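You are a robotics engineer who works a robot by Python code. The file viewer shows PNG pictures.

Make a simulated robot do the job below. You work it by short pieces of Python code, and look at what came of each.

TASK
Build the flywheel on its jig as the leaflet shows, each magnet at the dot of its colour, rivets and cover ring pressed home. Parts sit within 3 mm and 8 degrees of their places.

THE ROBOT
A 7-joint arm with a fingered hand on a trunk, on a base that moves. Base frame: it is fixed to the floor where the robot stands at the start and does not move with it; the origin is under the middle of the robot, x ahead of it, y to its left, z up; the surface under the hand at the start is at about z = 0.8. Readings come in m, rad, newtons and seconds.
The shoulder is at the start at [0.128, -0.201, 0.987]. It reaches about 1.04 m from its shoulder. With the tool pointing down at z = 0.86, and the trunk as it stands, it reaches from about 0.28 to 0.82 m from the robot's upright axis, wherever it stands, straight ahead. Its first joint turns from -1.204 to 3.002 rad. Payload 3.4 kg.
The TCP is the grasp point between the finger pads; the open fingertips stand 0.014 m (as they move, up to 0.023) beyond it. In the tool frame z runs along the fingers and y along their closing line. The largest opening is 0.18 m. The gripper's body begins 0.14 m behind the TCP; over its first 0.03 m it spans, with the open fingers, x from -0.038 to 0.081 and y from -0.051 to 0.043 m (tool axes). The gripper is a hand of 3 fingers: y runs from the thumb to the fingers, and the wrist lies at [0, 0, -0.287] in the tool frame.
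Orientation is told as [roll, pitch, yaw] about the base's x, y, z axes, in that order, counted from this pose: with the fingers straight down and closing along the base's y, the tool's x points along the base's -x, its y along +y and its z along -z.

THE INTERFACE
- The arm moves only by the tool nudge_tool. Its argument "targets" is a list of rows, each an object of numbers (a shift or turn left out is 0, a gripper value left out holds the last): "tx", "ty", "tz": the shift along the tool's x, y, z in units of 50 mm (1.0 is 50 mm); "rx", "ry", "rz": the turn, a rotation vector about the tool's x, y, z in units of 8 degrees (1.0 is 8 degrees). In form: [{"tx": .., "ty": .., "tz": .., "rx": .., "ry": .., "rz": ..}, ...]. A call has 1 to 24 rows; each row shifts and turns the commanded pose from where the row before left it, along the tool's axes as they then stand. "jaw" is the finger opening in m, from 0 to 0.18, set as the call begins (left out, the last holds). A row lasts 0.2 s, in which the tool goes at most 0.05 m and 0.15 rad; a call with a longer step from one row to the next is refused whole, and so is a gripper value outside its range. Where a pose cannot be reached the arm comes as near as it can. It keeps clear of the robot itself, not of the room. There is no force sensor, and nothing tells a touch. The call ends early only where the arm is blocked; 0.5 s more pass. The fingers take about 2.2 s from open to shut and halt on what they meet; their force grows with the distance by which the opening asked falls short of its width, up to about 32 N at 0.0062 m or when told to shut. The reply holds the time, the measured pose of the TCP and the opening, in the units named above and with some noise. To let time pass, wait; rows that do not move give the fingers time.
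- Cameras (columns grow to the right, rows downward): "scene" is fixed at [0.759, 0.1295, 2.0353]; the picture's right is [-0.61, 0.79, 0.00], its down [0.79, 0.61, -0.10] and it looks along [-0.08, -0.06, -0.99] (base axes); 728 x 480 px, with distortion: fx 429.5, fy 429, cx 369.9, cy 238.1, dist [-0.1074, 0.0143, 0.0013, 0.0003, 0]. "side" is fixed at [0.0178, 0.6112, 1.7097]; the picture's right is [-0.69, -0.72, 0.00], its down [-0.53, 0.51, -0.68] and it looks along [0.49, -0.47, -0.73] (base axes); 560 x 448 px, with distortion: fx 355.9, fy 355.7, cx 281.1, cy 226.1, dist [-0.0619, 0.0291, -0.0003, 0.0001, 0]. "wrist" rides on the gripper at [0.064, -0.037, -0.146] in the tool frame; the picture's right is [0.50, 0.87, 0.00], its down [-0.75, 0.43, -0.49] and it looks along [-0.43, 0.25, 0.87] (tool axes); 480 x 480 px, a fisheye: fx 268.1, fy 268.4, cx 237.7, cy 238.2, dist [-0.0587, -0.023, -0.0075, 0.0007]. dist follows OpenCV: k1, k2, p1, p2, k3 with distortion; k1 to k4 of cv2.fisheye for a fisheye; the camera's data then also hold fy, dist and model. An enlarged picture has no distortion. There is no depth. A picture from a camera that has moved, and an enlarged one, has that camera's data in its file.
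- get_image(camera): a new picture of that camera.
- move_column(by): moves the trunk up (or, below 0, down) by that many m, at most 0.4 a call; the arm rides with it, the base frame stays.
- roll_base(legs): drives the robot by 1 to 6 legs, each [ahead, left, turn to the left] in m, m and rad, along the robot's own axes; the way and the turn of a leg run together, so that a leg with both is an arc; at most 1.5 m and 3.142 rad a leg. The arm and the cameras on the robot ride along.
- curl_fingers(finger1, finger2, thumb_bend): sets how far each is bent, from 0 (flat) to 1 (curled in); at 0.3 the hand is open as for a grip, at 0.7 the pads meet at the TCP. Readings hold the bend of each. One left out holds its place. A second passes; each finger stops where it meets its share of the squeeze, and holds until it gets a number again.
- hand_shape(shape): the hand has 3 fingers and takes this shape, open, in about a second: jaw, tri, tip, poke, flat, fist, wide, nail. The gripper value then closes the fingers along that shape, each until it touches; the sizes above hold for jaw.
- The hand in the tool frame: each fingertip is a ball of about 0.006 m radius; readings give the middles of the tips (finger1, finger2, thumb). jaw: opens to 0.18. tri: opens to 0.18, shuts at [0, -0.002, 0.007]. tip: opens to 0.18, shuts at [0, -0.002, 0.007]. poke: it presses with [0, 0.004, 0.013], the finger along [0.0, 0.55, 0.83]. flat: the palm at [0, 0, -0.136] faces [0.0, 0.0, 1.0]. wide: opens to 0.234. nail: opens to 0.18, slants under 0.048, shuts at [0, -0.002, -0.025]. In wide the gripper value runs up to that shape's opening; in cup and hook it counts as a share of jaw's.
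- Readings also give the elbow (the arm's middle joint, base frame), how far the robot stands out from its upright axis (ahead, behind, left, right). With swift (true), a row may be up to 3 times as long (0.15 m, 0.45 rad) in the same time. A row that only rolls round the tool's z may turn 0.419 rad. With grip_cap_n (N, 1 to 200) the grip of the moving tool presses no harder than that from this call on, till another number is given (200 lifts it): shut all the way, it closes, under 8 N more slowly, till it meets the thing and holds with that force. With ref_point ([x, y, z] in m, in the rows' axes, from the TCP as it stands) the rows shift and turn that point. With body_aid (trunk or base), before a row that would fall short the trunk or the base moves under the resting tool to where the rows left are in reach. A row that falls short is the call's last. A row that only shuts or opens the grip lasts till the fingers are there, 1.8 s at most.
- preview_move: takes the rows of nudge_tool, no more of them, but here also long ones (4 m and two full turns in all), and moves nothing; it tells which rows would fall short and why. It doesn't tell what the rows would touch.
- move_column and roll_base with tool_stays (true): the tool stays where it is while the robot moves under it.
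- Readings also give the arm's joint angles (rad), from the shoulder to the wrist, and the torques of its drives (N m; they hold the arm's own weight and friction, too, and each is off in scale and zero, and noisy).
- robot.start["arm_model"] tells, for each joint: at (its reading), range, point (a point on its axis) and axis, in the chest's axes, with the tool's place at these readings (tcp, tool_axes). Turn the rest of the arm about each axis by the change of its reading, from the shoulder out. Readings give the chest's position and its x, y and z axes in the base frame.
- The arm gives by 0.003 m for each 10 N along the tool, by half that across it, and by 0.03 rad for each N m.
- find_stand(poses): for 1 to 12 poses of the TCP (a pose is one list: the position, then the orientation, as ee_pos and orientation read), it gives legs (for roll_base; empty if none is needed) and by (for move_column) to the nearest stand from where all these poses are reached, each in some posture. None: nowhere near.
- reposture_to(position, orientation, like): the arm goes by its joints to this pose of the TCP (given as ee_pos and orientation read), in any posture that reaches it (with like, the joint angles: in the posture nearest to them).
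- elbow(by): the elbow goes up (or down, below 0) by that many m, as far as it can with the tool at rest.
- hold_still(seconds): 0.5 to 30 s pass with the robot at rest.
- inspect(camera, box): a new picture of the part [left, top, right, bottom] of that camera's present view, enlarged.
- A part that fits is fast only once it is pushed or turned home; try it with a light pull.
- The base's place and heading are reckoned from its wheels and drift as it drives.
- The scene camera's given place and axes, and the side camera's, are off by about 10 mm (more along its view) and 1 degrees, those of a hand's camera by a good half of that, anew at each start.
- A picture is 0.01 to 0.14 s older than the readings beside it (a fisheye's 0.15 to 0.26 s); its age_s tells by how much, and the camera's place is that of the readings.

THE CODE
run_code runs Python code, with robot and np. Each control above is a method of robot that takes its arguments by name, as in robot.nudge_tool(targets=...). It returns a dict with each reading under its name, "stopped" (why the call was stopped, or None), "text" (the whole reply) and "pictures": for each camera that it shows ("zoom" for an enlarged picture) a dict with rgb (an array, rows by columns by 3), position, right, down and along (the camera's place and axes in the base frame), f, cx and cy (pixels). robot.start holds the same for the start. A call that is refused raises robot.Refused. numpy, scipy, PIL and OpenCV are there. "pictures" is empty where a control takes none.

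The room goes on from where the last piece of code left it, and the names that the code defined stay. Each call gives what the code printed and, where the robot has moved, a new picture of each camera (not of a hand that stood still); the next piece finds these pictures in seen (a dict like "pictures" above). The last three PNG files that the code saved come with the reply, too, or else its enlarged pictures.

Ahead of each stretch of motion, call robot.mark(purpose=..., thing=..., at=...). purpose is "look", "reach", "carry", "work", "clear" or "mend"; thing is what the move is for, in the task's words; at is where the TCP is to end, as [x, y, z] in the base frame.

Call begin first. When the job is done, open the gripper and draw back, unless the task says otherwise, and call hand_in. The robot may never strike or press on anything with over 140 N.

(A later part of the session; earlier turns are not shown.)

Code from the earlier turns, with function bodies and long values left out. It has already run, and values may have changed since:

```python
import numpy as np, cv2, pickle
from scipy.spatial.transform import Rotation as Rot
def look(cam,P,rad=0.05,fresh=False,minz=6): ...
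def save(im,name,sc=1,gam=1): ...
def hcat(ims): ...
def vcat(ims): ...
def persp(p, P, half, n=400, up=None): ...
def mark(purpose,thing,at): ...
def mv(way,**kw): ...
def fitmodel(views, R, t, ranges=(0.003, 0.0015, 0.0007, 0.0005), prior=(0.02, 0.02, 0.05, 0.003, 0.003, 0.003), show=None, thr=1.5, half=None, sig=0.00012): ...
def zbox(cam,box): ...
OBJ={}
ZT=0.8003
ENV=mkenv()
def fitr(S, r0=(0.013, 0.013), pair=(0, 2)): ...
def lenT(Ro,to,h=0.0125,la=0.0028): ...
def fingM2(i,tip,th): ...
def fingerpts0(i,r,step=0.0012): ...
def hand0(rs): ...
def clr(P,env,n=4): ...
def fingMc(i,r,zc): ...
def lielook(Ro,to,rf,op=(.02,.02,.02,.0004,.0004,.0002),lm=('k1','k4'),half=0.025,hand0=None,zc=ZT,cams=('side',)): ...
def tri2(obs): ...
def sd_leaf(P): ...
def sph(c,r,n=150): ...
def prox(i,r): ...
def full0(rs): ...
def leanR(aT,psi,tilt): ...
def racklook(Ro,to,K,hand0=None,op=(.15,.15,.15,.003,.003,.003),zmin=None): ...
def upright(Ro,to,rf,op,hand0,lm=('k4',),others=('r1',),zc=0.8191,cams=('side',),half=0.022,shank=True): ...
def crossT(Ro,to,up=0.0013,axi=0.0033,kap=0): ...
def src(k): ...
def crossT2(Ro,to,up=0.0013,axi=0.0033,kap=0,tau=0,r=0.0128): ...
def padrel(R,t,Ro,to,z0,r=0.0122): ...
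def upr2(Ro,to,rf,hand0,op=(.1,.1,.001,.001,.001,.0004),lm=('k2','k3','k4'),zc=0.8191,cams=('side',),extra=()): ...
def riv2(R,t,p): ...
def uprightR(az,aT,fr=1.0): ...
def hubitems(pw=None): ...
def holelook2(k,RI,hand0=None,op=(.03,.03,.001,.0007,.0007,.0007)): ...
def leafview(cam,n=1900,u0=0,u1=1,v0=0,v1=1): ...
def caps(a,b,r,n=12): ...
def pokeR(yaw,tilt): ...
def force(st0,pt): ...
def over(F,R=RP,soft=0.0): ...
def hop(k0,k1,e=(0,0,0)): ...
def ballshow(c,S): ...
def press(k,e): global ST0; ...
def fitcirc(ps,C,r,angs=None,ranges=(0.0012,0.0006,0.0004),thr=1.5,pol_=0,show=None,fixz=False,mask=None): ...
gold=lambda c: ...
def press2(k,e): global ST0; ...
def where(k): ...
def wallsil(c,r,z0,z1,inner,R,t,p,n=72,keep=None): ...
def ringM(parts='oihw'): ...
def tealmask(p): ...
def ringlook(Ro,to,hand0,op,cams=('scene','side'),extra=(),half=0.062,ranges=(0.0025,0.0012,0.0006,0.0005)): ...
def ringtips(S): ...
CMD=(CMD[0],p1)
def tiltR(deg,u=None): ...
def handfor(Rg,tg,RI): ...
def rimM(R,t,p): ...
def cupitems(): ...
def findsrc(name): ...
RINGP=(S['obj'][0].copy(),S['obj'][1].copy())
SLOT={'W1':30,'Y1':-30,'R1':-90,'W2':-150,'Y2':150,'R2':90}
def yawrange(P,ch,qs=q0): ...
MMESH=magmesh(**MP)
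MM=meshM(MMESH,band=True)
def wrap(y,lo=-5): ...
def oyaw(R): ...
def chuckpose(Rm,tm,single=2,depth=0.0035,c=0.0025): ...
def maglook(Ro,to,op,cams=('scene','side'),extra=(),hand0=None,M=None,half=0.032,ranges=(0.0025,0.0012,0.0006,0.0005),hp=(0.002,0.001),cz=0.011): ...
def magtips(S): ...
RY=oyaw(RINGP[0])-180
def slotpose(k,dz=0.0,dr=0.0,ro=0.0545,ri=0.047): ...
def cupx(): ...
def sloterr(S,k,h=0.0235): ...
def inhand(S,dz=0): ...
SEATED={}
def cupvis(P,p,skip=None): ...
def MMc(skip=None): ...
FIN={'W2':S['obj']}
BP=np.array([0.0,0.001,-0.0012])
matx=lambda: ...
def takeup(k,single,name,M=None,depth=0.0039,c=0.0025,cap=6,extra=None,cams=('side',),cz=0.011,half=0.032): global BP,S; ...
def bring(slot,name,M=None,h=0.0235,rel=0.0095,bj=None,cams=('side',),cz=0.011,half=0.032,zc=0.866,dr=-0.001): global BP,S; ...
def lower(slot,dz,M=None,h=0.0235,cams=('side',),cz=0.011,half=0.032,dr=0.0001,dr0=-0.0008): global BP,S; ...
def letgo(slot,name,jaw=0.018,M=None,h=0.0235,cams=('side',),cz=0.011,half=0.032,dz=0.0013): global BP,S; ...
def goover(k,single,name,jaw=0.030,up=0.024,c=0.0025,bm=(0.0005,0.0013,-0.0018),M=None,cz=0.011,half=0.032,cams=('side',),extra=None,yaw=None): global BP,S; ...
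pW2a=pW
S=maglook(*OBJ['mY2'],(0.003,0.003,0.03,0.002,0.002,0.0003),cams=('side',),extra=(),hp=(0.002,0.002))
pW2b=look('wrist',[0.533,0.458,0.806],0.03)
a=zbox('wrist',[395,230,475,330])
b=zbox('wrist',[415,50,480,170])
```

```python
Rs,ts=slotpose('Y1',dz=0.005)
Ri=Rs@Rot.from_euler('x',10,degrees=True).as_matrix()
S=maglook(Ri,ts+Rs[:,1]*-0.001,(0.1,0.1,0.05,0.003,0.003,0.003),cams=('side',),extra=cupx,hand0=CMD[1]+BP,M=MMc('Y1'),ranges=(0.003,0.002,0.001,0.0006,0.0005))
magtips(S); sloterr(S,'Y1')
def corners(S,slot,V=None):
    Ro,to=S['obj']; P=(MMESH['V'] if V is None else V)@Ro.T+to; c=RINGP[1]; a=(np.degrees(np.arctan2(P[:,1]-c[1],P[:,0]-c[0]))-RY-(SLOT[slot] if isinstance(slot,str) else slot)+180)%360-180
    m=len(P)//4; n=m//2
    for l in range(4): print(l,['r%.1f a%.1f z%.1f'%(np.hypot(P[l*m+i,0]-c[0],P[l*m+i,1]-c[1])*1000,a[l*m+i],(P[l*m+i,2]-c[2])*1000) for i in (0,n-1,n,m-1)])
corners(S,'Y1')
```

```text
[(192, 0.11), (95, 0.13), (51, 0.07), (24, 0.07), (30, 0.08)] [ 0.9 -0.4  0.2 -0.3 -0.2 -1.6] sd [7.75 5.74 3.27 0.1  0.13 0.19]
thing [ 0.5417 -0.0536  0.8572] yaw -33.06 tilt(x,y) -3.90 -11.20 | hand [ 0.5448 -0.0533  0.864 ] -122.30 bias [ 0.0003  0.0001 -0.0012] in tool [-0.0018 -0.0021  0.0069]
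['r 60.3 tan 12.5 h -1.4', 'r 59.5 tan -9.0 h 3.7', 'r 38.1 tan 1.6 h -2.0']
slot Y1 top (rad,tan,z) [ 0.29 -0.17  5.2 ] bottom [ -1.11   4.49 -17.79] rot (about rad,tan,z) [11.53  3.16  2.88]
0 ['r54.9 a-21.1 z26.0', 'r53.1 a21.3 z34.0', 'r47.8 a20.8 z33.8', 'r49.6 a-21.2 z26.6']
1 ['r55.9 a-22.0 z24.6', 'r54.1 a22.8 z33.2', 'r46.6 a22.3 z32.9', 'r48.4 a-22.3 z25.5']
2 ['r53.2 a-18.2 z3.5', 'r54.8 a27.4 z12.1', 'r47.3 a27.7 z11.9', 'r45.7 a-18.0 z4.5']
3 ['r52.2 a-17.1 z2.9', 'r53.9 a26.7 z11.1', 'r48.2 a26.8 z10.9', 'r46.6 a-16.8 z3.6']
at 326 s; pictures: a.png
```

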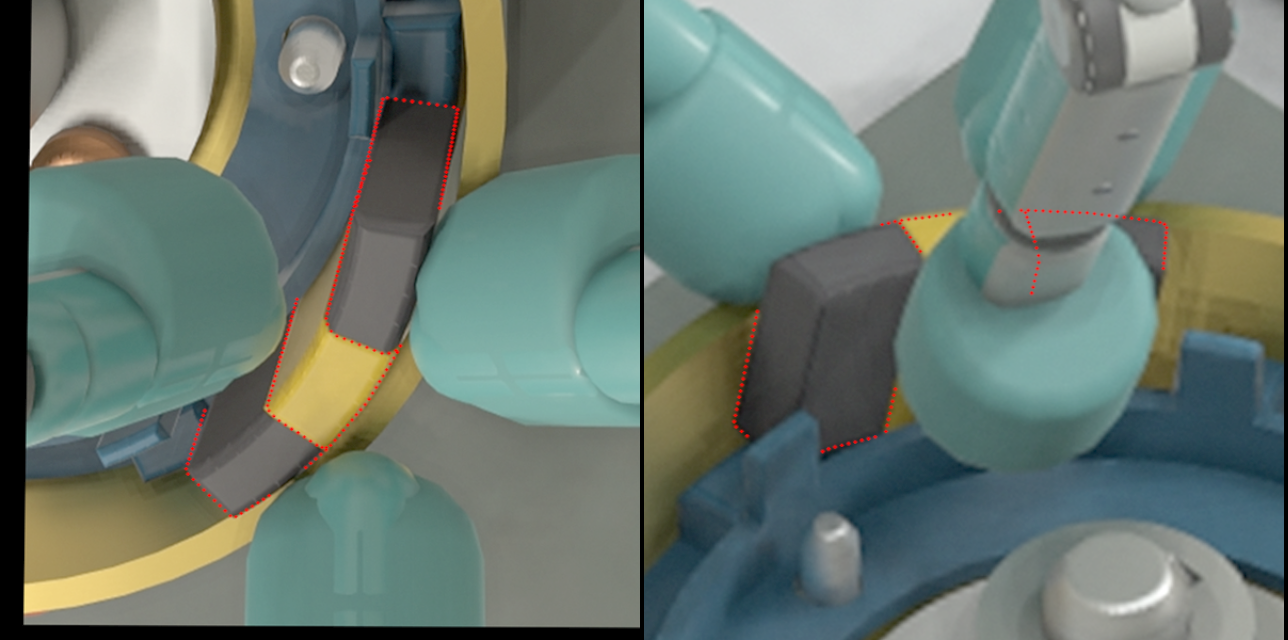

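```python
BP=S['hand'][1]-CMD[1]
def rp(r,a,z): # ring-polar point; a in deg from the ring's x, z from the ring's bottom
    a=np.radians(RY+a); return RINGP[1]+[r*np.cos(a),r*np.sin(a),z]
Rh=CMD[0]; tb=Rh@np.array([0.0003,-0.0148,0.0075]); a0=SLOT['Y1']; t0=CMD[1]+BP
P=[rp(0.039,a0+8,0.041),rp(0.049,a0+33,0.042),rp(0.050,a0+34,0.0297),rp(0.0502,a0+25.0,0.0295)]
mark('mend','yellow magnet',P[3]-tb)
mv([(t0+[0,0,0.006],Rh,0.3),(P[0]-tb,Rh,0.4),(P[1]-tb,Rh,0.4),(P[2]-tb,Rh,0.2),(P[3]-tb,Rh,0.05)],pad=3,rnd=0.003)
S=maglook(S['obj'][0],S['obj'][1]-Rs[:,1]*0.0037,(0.1,0.1,0.1,0.003,0.003,0.003),cams=('side',),extra=cupx,hand0=CMD[1]+BP,M=MMc('Y1'),ranges=(0.003,0.002,0.001,0.0006,0.0005))
magtips(S); sloterr(S,'Y1'); corners(S,'Y1')
```

```text
t=328.3 pos [ 0.5624 -0.0394  0.8649] yaw -122.23 | err mm [0.7 1.8 0.2] mrad [-4.3 -1.7  5.9] w 0.019 stop None
   q [1.752, 0.815, -1.567, 1.939, -1.492, 1.602, -1.45] tips [[12.7, 8.0, 7.7], [-12.6, 8.1, 7.2], [-0.1, -16.1, 6.4]] bend [0.66, 0.66, 0.65]
[(133, 0.06), (99, 0.12), (57, 0.09), (23, 0.07), (26, 0.07), (30, 0.08)] [ 2.7 -0.8 -0.4  0.4 -0.2 -1.1] sd [8.45 5.42 3.51 0.06 0.11 0.14]
thing [ 0.5417 -0.0546  0.8535] yaw -37.57 tilt(x,y) 1.06 -1.25 | hand [ 0.5626 -0.041   0.8628] -122.31 bias [ 0.0008  0.0003 -0.0019] in tool [-0.0226 -0.0099  0.01  ]
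['r 75.0 tan 36.8 h 1.3', 'r 68.8 tan 11.7 h 2.3', 'r 47.9 tan 21.9 h 3.2']
slot Y1 top (rad,tan,z) [ 0.92 -0.98  1.51] bottom [  0.27  -0.82 -21.98] rot (about rad,tan,z) [ 0.37  1.6  -1.63]
0 ['r54.5 a-22.5 z26.1', 'r54.9 a20.2 z26.4', 'r49.6 a20.1 z26.5', 'r49.2 a-22.3 z26.3']
1 ['r55.6 a-23.7 z25.0', 'r56.0 a21.4 z25.3', 'r48.5 a21.4 z25.5', 'r48.1 a-23.5 z25.2']
2 ['r55.0 a-23.8 z3.5', 'r55.5 a21.8 z3.8', 'r48.0 a21.8 z4.0', 'r47.5 a-23.6 z3.7']
3 ['r54.1 a-22.8 z2.7', 'r54.6 a20.8 z2.9', 'r48.9 a20.8 z3.0', 'r48.4 a-22.6 z2.8']
at 328 s; pictures: scene, wrist, side, a.png
```

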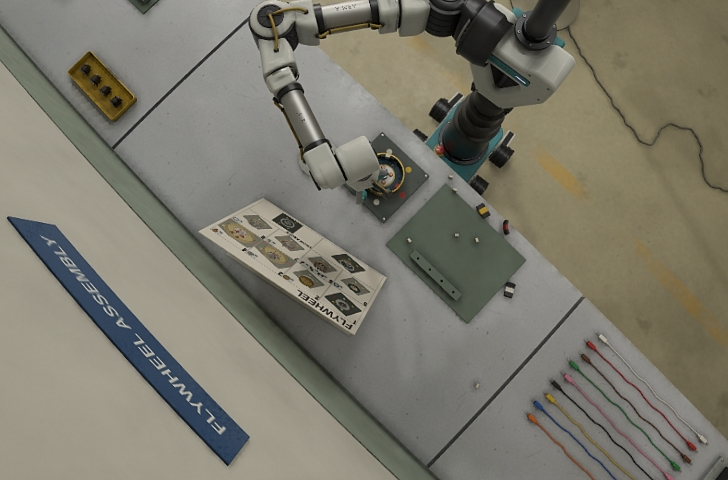

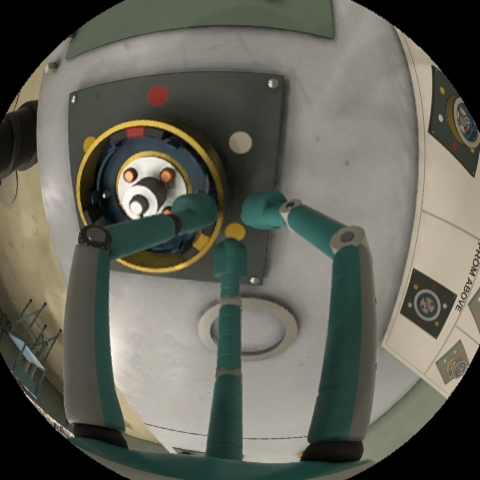

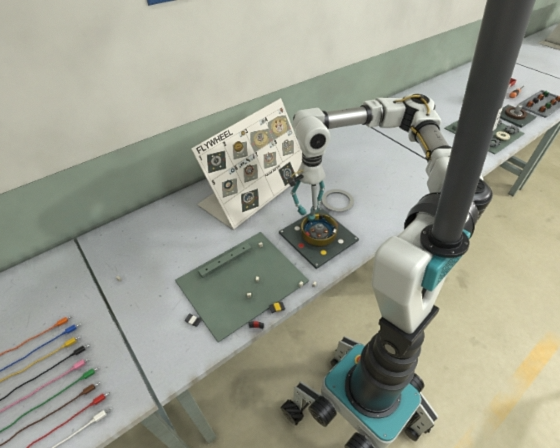

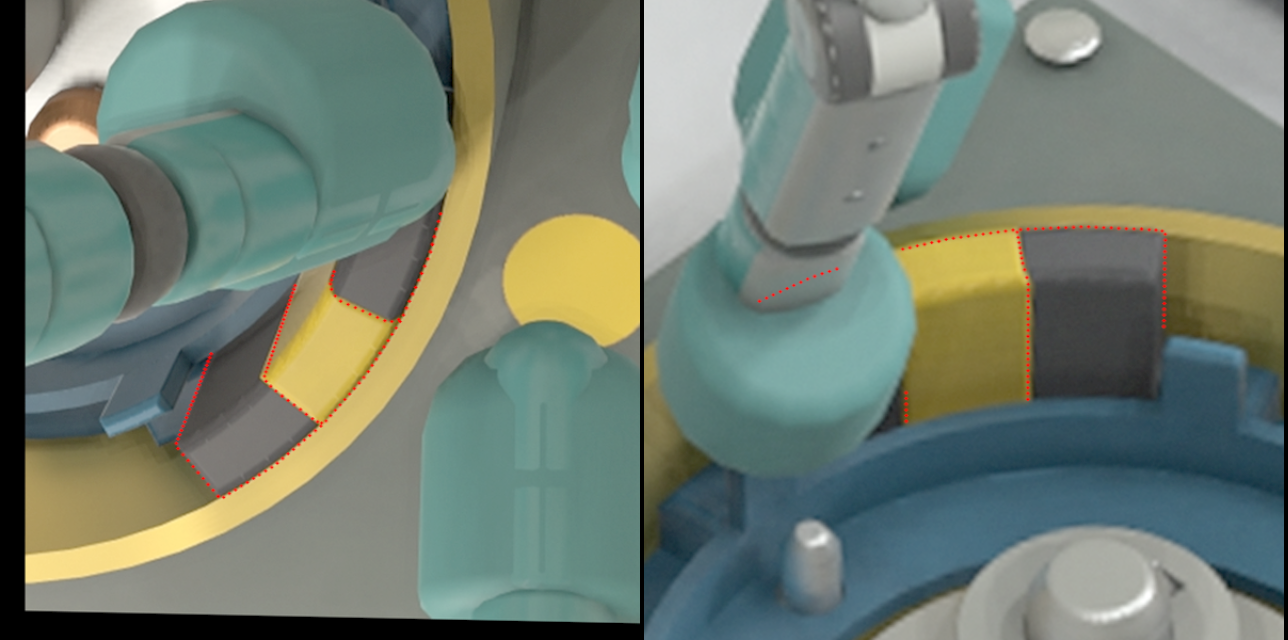

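```python
SEATED['Y1']=23.2; ENV.pop('mY2',None); FIN['Y1']=S['obj']
OBJ['mR1']=(OBJ['mR1'][0],OBJ['mR1'][1]*[1,1,0]+[0,0,ZT+0.0237])
goover('mR1',2,'red magnet',extra=(),up=0.026,bm=(0.001,0.0013,-0.0025))
```

```text
goal [0.4    0.3402 0.8275] yaw 237.441859961925 -> 221.47555226062917 [(5.5, 'mR1'), (6.5, 's4'), (8.8, 'mat'), (14.3, 'table')]
t=331.3 pos [0.4004 0.3407 0.8552] yaw -138.54 | err mm [ 1.4  1.8 -0.8] mrad [-2.5  5.8 -0.3] w 0.0315 stop None
   q [1.794, -0.246, -1.6, 1.595, -1.487, 1.522, -0.456] tips [[18.6, 10.7, 7.2], [-17.8, 10.7, 6.5], [1.2, -22.6, 7.3]] bend [0.63, 0.63, 0.63]
[(250, 0.06), (190, 0.1)] [-0.6 -0.4 -0.1 -0.5  0.3 -1.2] sd [2.57 2.55 3.02 0.21 0.16 0.44]
thing [0.398  0.3419 0.8242] yaw -48.54 tilt(x,y) 0.06 -0.09 | hand [0.3995 0.3412 0.8541] -138.57 bias [ 0.0005  0.0023 -0.0019] in tool [-0.0005 -0.0014  0.03  ]
['r 65.8 tan 19.3 h 22.7', 'r 65.2 tan -17.1 h 23.6', 'r 29.6 tan 1.9 h 22.6']
at 331 s; pictures: scene, wrist, side, a.png
```

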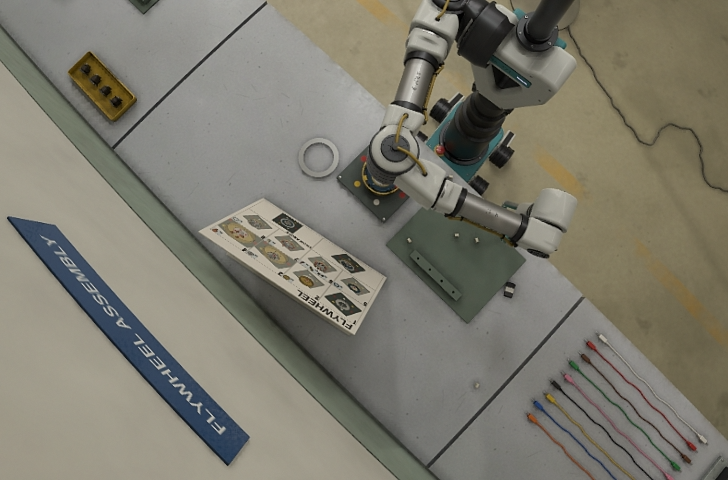

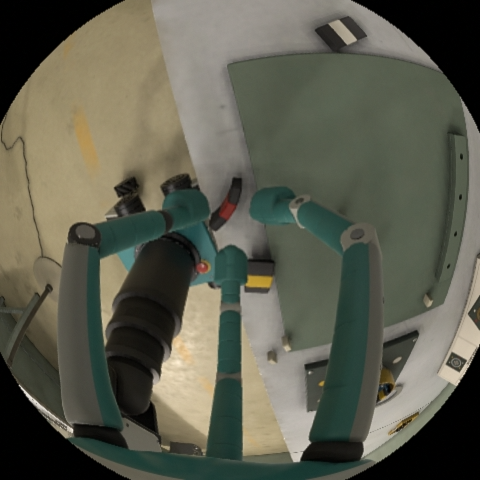

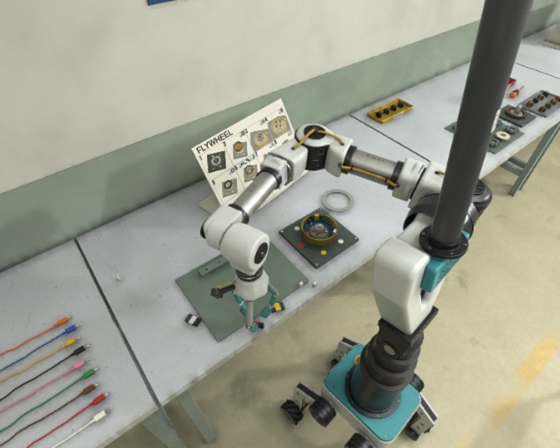

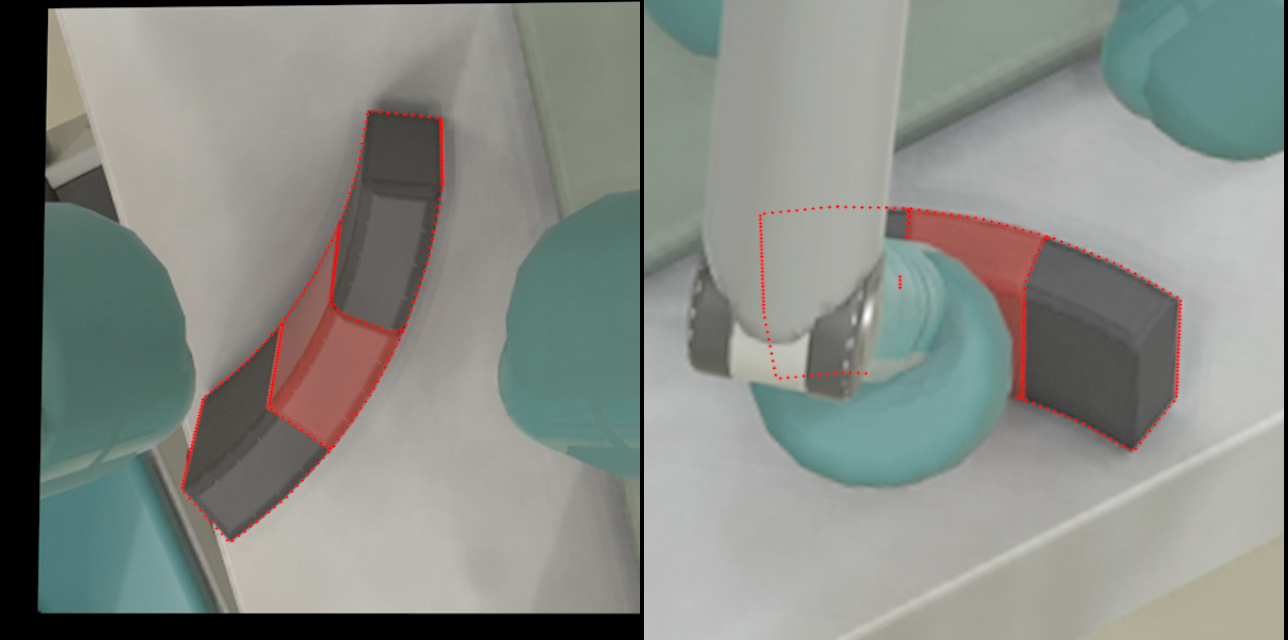

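```python
pY1a=look('wrist',[0.402,0.262,0.806],0.03); pY1a['adj']=S['adj']
takeup('mR1',2,'red magnet',extra=(),depth=0.0036)
pY1b=look('wrist',[0.402,0.262,0.806],0.03); pY1b['adj']=S['adj']
save(hcat([persp(p,np.array([0.402,0.262,0.806]),0.03,700)['rgb'] for p in (pY1a,pY1b)]),'b.png',gam=0.6)
```

```text
arrival error [-0.2 -1.   2.1]
t=334.4 pos [0.4002 0.3389 0.8305] yaw -138.54 | err mm [1.2 1.  1.1] mrad [-2.5  5.8 -0. ] w 0.0099 stop None
   q [1.761, -0.244, -1.641, 1.602, -1.522, 1.487, -0.45] tips [[4.8, 4.2, 6.2], [-5.4, 4.2, 6.3], [-0.3, -12.3, 7.7]] bend [0.7, 0.7, 0.67]
[(119, 0.06), (126, 0.09)] [ 0.2  0.2  0.3 -0.4  2.2 -3. ] sd [6.21 5.09 4.58 0.27 0.22 0.57]
thing [0.3967 0.343  0.8246] yaw -49.80 tilt(x,y) -1.19 2.69 | hand [0.3992 0.3399 0.8266] -138.52 bias [ 0.0002  0.002  -0.0029] in tool [ 0.0002 -0.004   0.002 ]
['r 58.8 tan 4.9 h -4.6', 'r 59.1 tan -5.3 h -4.8', 'r 42.2 tan -0.6 h -5.3']
at 334 s; pictures: scene, wrist, side, a.png, b.png
```

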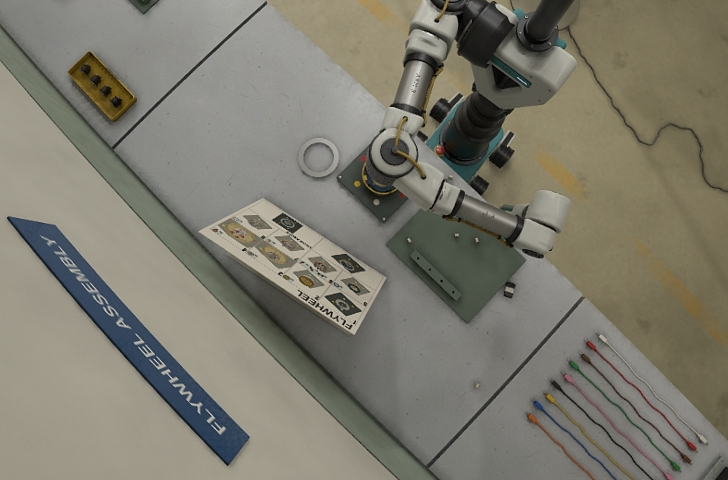

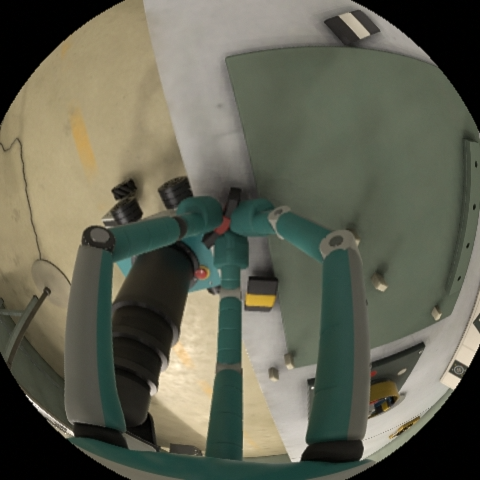

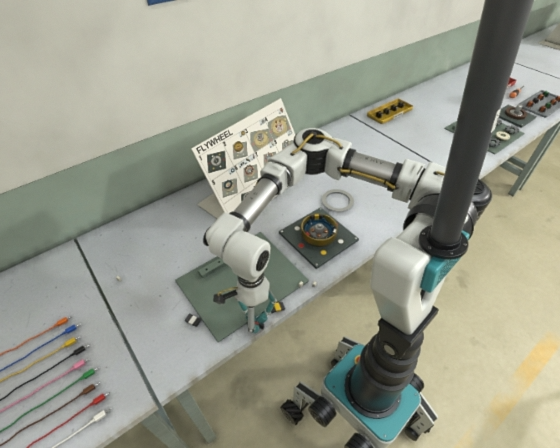

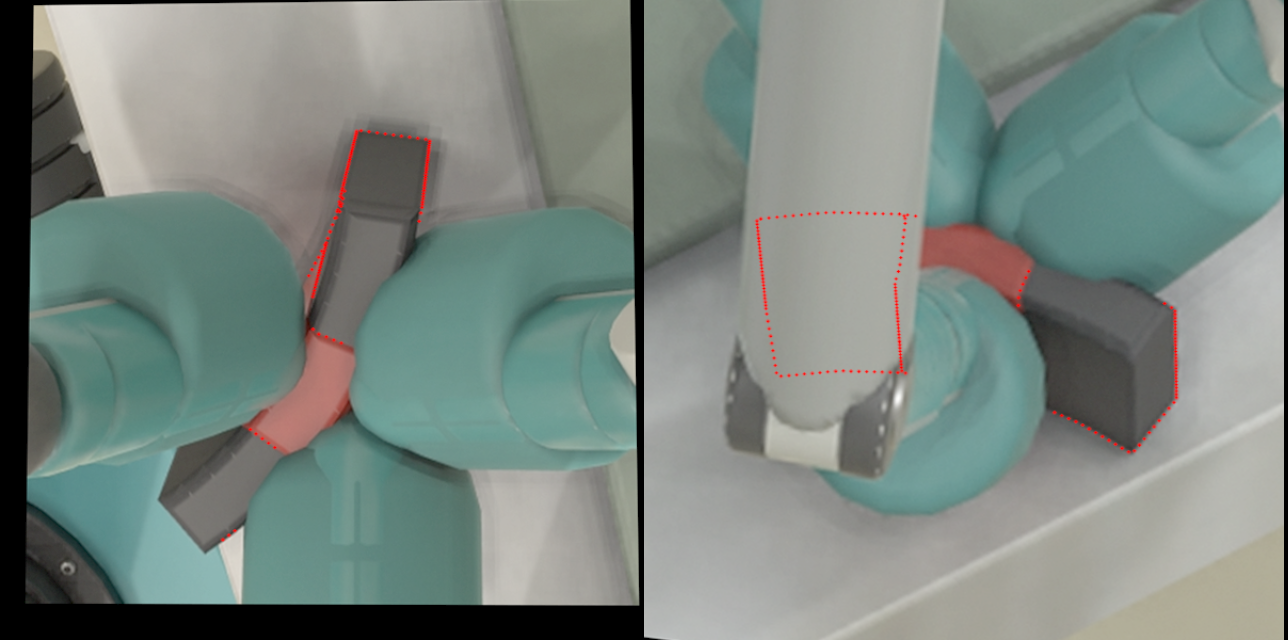

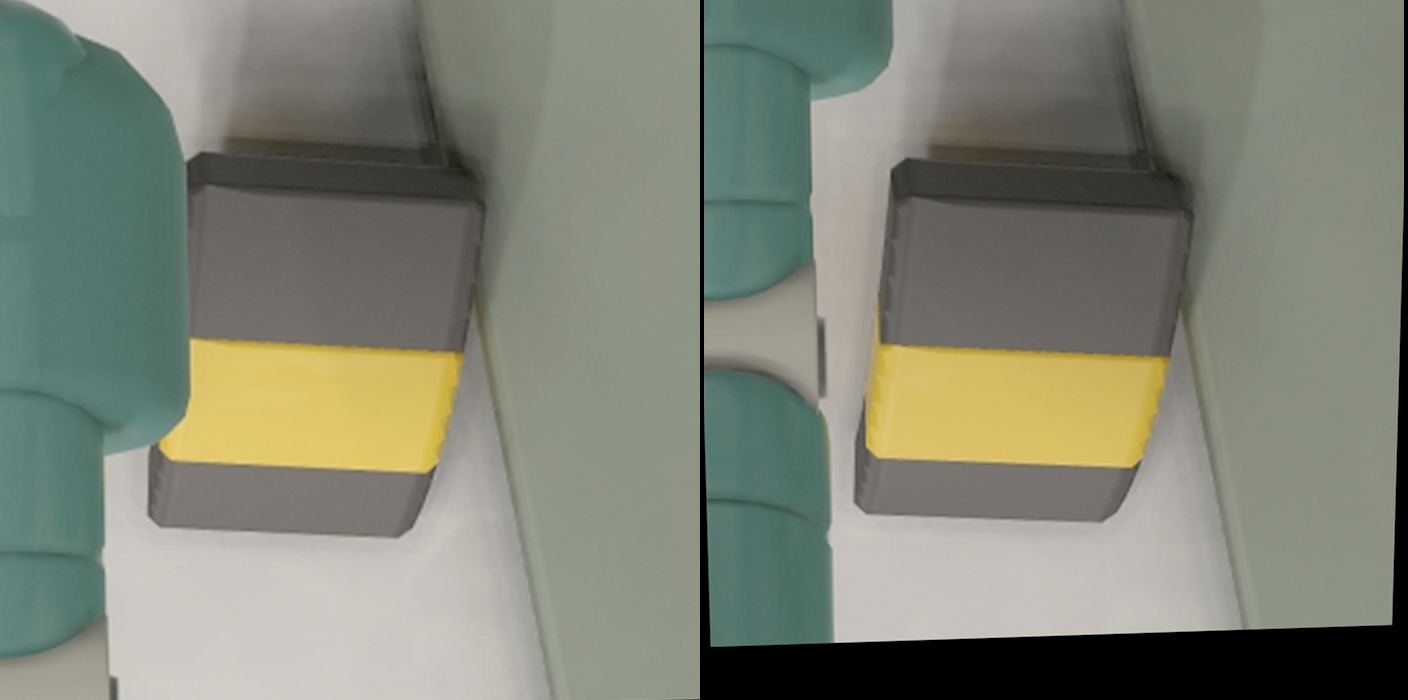

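```python
bring('R1','red magnet')
```

```text
t=338.1 pos [ 0.495  -0.0778  0.8833] yaw 175.40 | err mm [0.6 0.  0.8] mrad [-4.5 -0.2  0.9] w 0.0092 stop None
   q [1.791, 1.019, -1.543, 2.21, -1.478, 1.58, -0.295] tips [[4.0, 3.9, 5.9], [-5.2, 2.8, 6.2], [-0.3, -12.3, 7.7]] bend [0.7, 0.7, 0.67]
[(115, 0.08), (88, 0.12), (50, 0.1), (30, 0.1), (30, 0.08)] [ 0.6  0.  -0.5 -0.7  0.4 -0.5] sd [4.59 6.95 2.34 0.1  0.12 0.15]
thing [ 0.495  -0.0735  0.879 ] yaw -94.71 tilt(x,y) 0.06 -1.45 | hand [ 0.4948 -0.0776  0.8824] 175.32 bias [ 0.0004  0.0002 -0.    ] in tool [-0.0001 -0.004   0.0036]
['r 58.7 tan 4.2 h -2.4', 'r 57.7 tan -5.0 h -2.8', 'r 42.3 tan -0.1 h -3.9']
slot R1 top (rad,tan,z) [-0.51  0.16 27.02] bottom [-1.1   0.07  3.53] rot (about rad,tan,z) [-0.19  1.44  1.23]
at 338 s; pictures: scene, wrist, side, a.png
```

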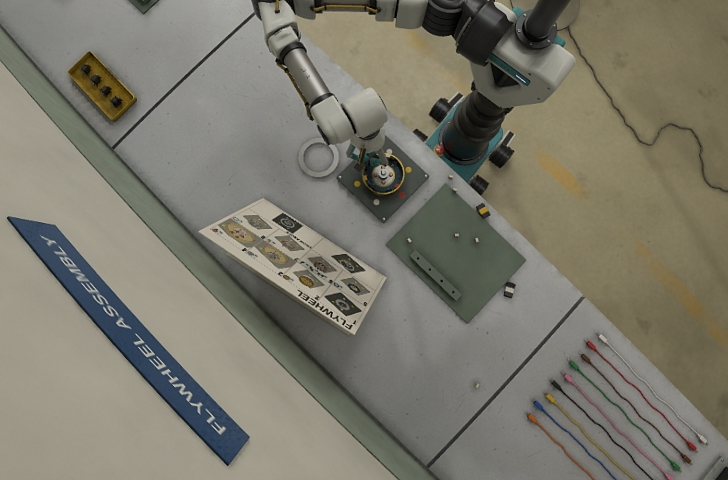

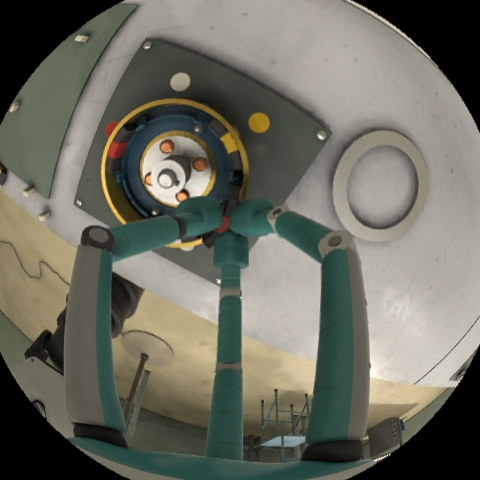

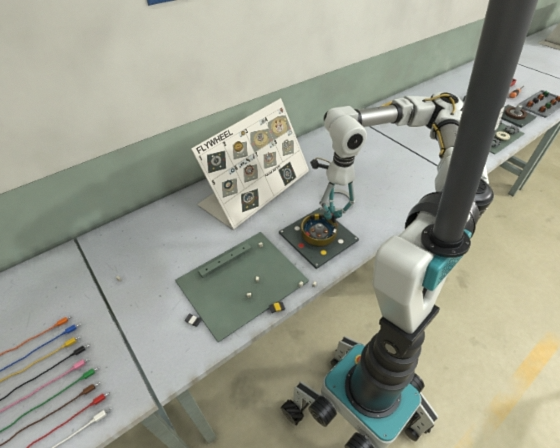

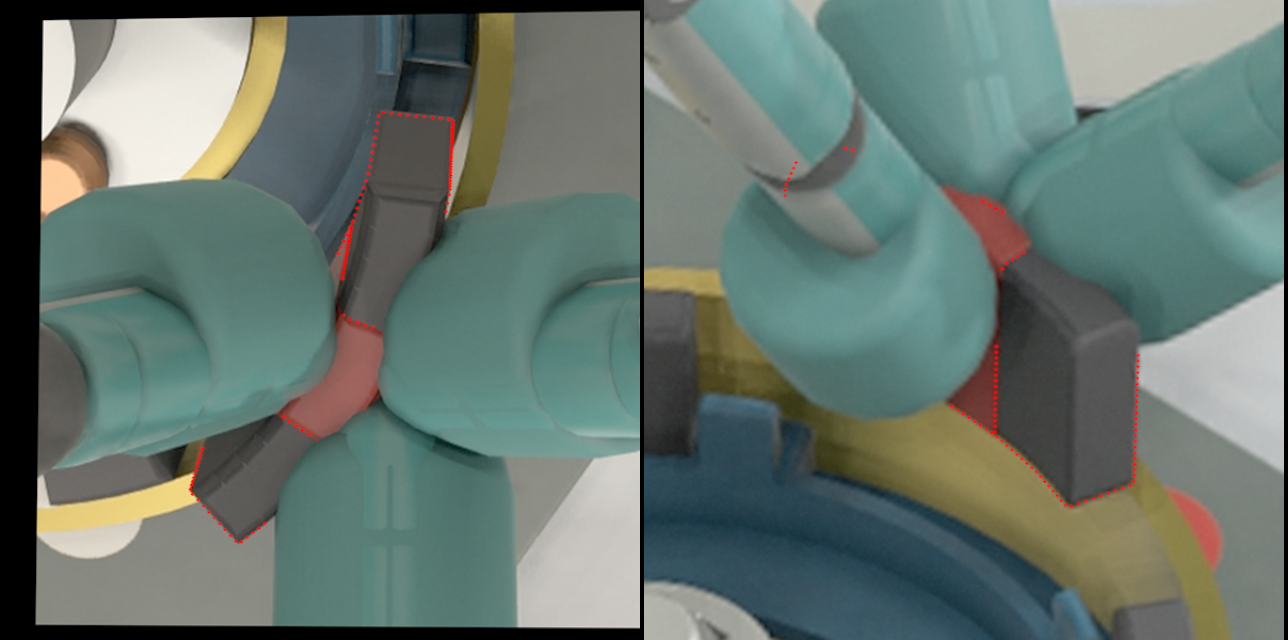

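```python
lower('R1',0.0091)
```

```text
[(115, 0.11), (79, 0.15), (52, 0.08), (30, 0.08)] [-0.5  0.4 -0.6 -0.6  0.  -1.2] sd [5.18 7.56 2.76 0.11 0.11 0.17]
thing [ 0.4947 -0.074   0.8605] yaw -96.84 tilt(x,y) -0.85 0.43 | hand [ 0.4946 -0.0779  0.8642] 174.18 bias [ 0.0005  0.0005 -0.0005] in tool [-0.0003 -0.0037  0.0038]
['r 58.4 tan 4.5 h -2.4', 'r 57.5 tan -4.7 h -2.6', 'r 42.1 tan -0.1 h -3.6']
slot R1 top (rad,tan,z) [ 0.04 -0.07  8.48] bottom [  0.18   0.29 -15.02] rot (about rad,tan,z) [ 0.89 -0.33 -0.9 ]
at 339 s; pictures: scene, wrist, side, a.png
```

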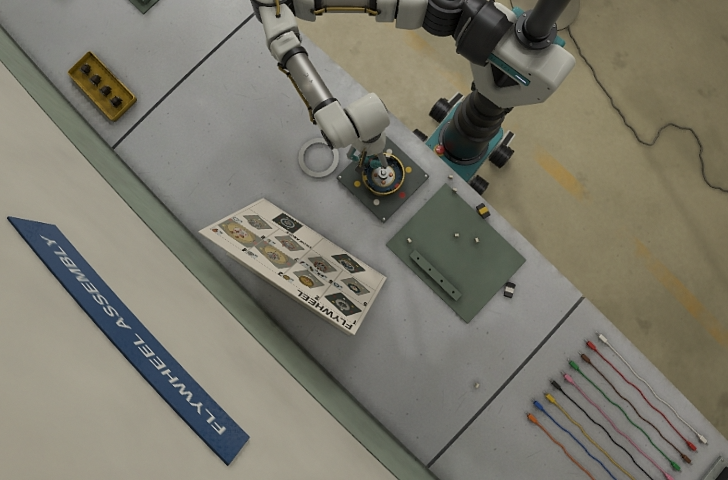

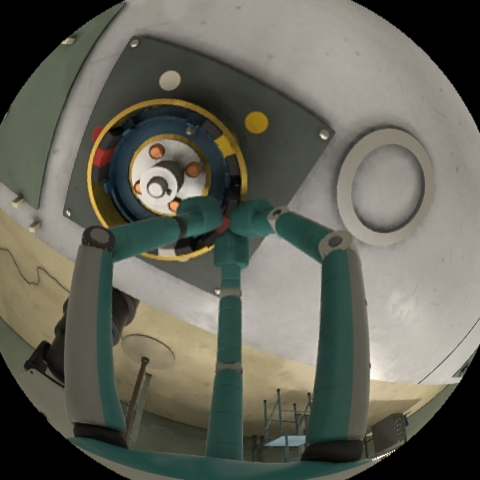

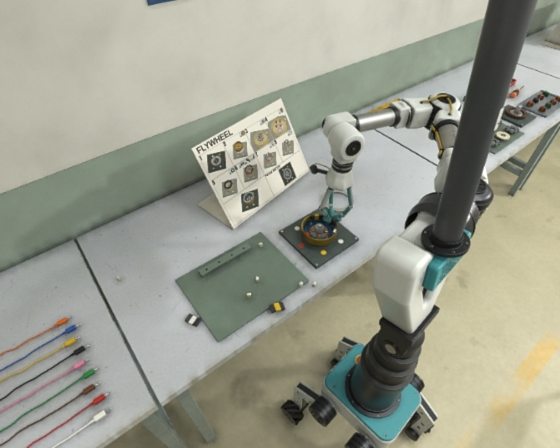

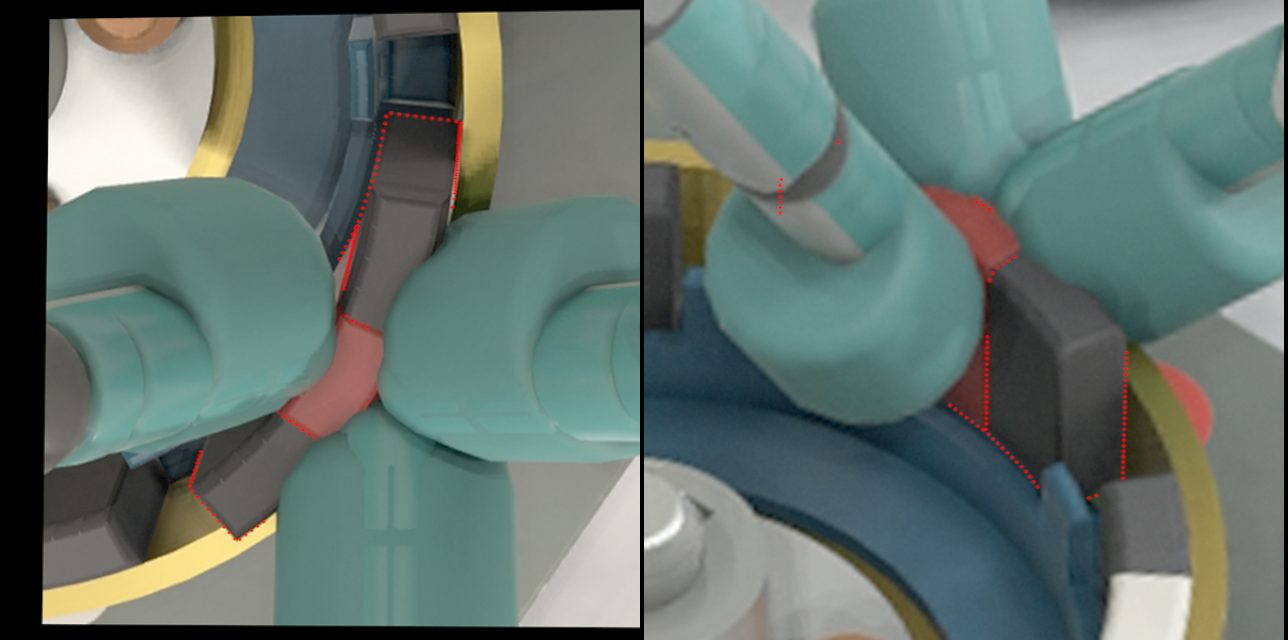

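```python
letgo('R1','red magnet',dz=0.0016)
```

```text
t=341.3 pos [ 0.4942 -0.0776  0.8652] yaw 174.19 | err mm [0.1 0.7 0.6] mrad [ 1.4 -2.6  1.2] w 0.0183 stop None
   q [1.787, 1.007, -1.59, 2.217, -1.522, 1.555, -0.258] tips [[11.8, 7.6, 7.0], [-13.3, 7.5, 7.5], [0.0, -15.1, 7.4]] bend [0.67, 0.66, 0.66]
[(161, 0.08), (83, 0.13), (52, 0.1), (30, 0.09), (30, 0.07)] [-0.1 -0.4  0.8  0.2  0.3 -1.3] sd [5.5  9.78 2.7  0.09 0.09 0.15]
thing [ 0.4942 -0.0743  0.8536] yaw -95.99 tilt(x,y) 0.01 -0.56 | hand [ 0.4949 -0.078   0.8631] 174.18 bias [ 0.0008  0.0003 -0.0015] in tool [-0.0012 -0.0033  0.0096]
['r 63.0 tan 13.0 h 2.6', 'r 62.8 tan -12.1 h 1.7', 'r 39.0 tan 1.1 h 2.4']
slot R1 top (rad,tan,z) [ 0.44 -0.55  1.57] bottom [  0.22  -0.57 -21.93] rot (about rad,tan,z) [-0.07  0.55 -0.04]
at 341 s; pictures: scene, wrist, side, a.png
```

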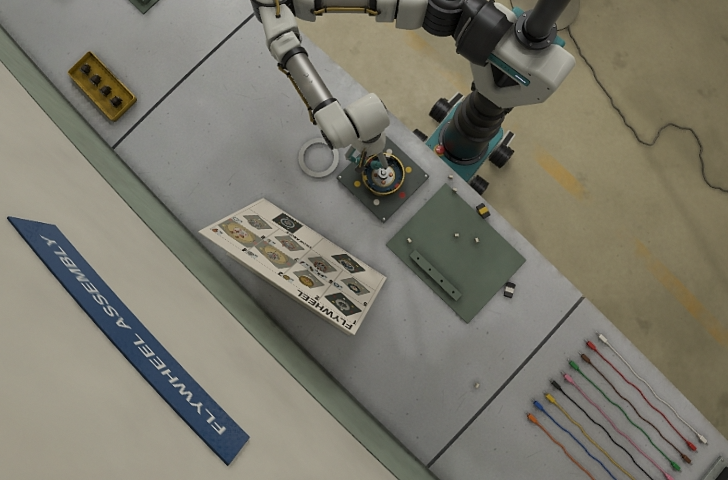

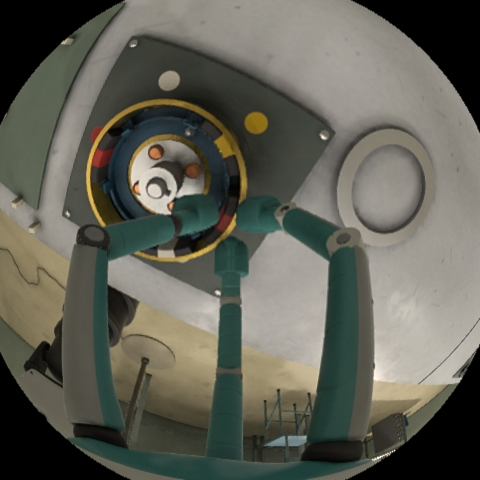

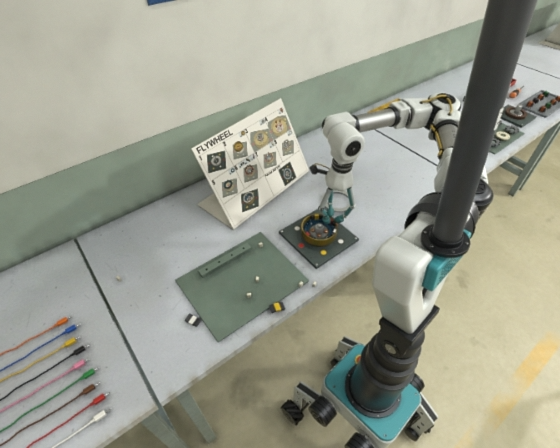

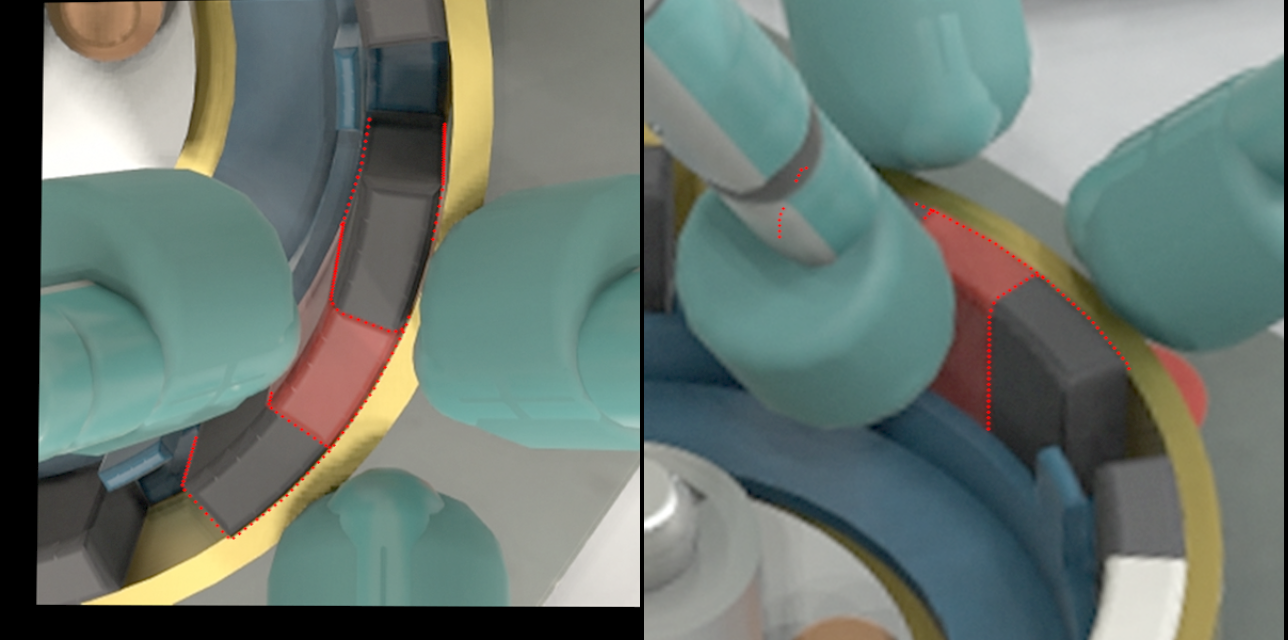

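```python
SEATED['R1']=23.2; ENV.pop('mR1',None); FIN['R1']=S['obj']; BP=S['hand'][1]-CMD[1]
def lyingR(az,up=1):
    y=np.array([np.cos(np.radians(az)),np.sin(np.radians(az)),0]); x=np.array([0,0,float(up)]); return np.stack([x,y,np.cross(x,y)],1)
out=[]
for k,cen,az,up,ws in [('mY1',np.array([0.402,0.262,0.8095]),69.5,1,[pY1b]),('mW2',np.array([0.533,0.458,0.8043]),24,-1,[pW2a,pW2b])]:
    R=lyingR(az,up); t=cen+R[:,2]*0.0118; sh=[]
    vs=[(look(c,cen,0.03),MM) for c in ('scene','side')]
    R,t,sd,inl=fitmodel(vs,R,t,ranges=(0.004,0.003,0.0015,0.0007),prior=(0.2,0.2,0.2,0.005,0.005,0.003))
    R,t,sd,inl=fitmodel(vs+[(w,MM) for w in ws[:1]],R,t,ranges=(0.002,0.0015,0.0007,0.0005),prior=(0.2,0.2,0.2,0.005,0.005,0.003),show=sh)
    V=MMESH['V']@R.T+t
    print(k,'centre',t-R[:,2]*0.0118,'axes',np.round(R.T,3).tolist(),'inl',inl,'zmin',V[:,2].min(),'zmax',V[:,2].max()); OBJ[k]=(R,t)
    out.append(hcat(sh))
save(vcat(out),'a.png',gam=0.6)
```

```text
mY1 centre [0.3987 0.2633 0.8097] axes [[-0.081, -0.131, 0.988], [0.387, 0.909, 0.152], [-0.919, 0.395, -0.023]] inl 0.396078431372549 zmin 0.7992482807027501 zmax 0.8143223638700614
mW2 centre [0.5325 0.4587 0.8028] axes [[0.024, -0.024, -0.999], [0.938, 0.346, 0.014], [0.345, -0.938, 0.03]] inl 0.4485006518904824 zmin 0.7987126125733378 zmax 0.8108907627673839
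at 341 s; pictures: a.png
```

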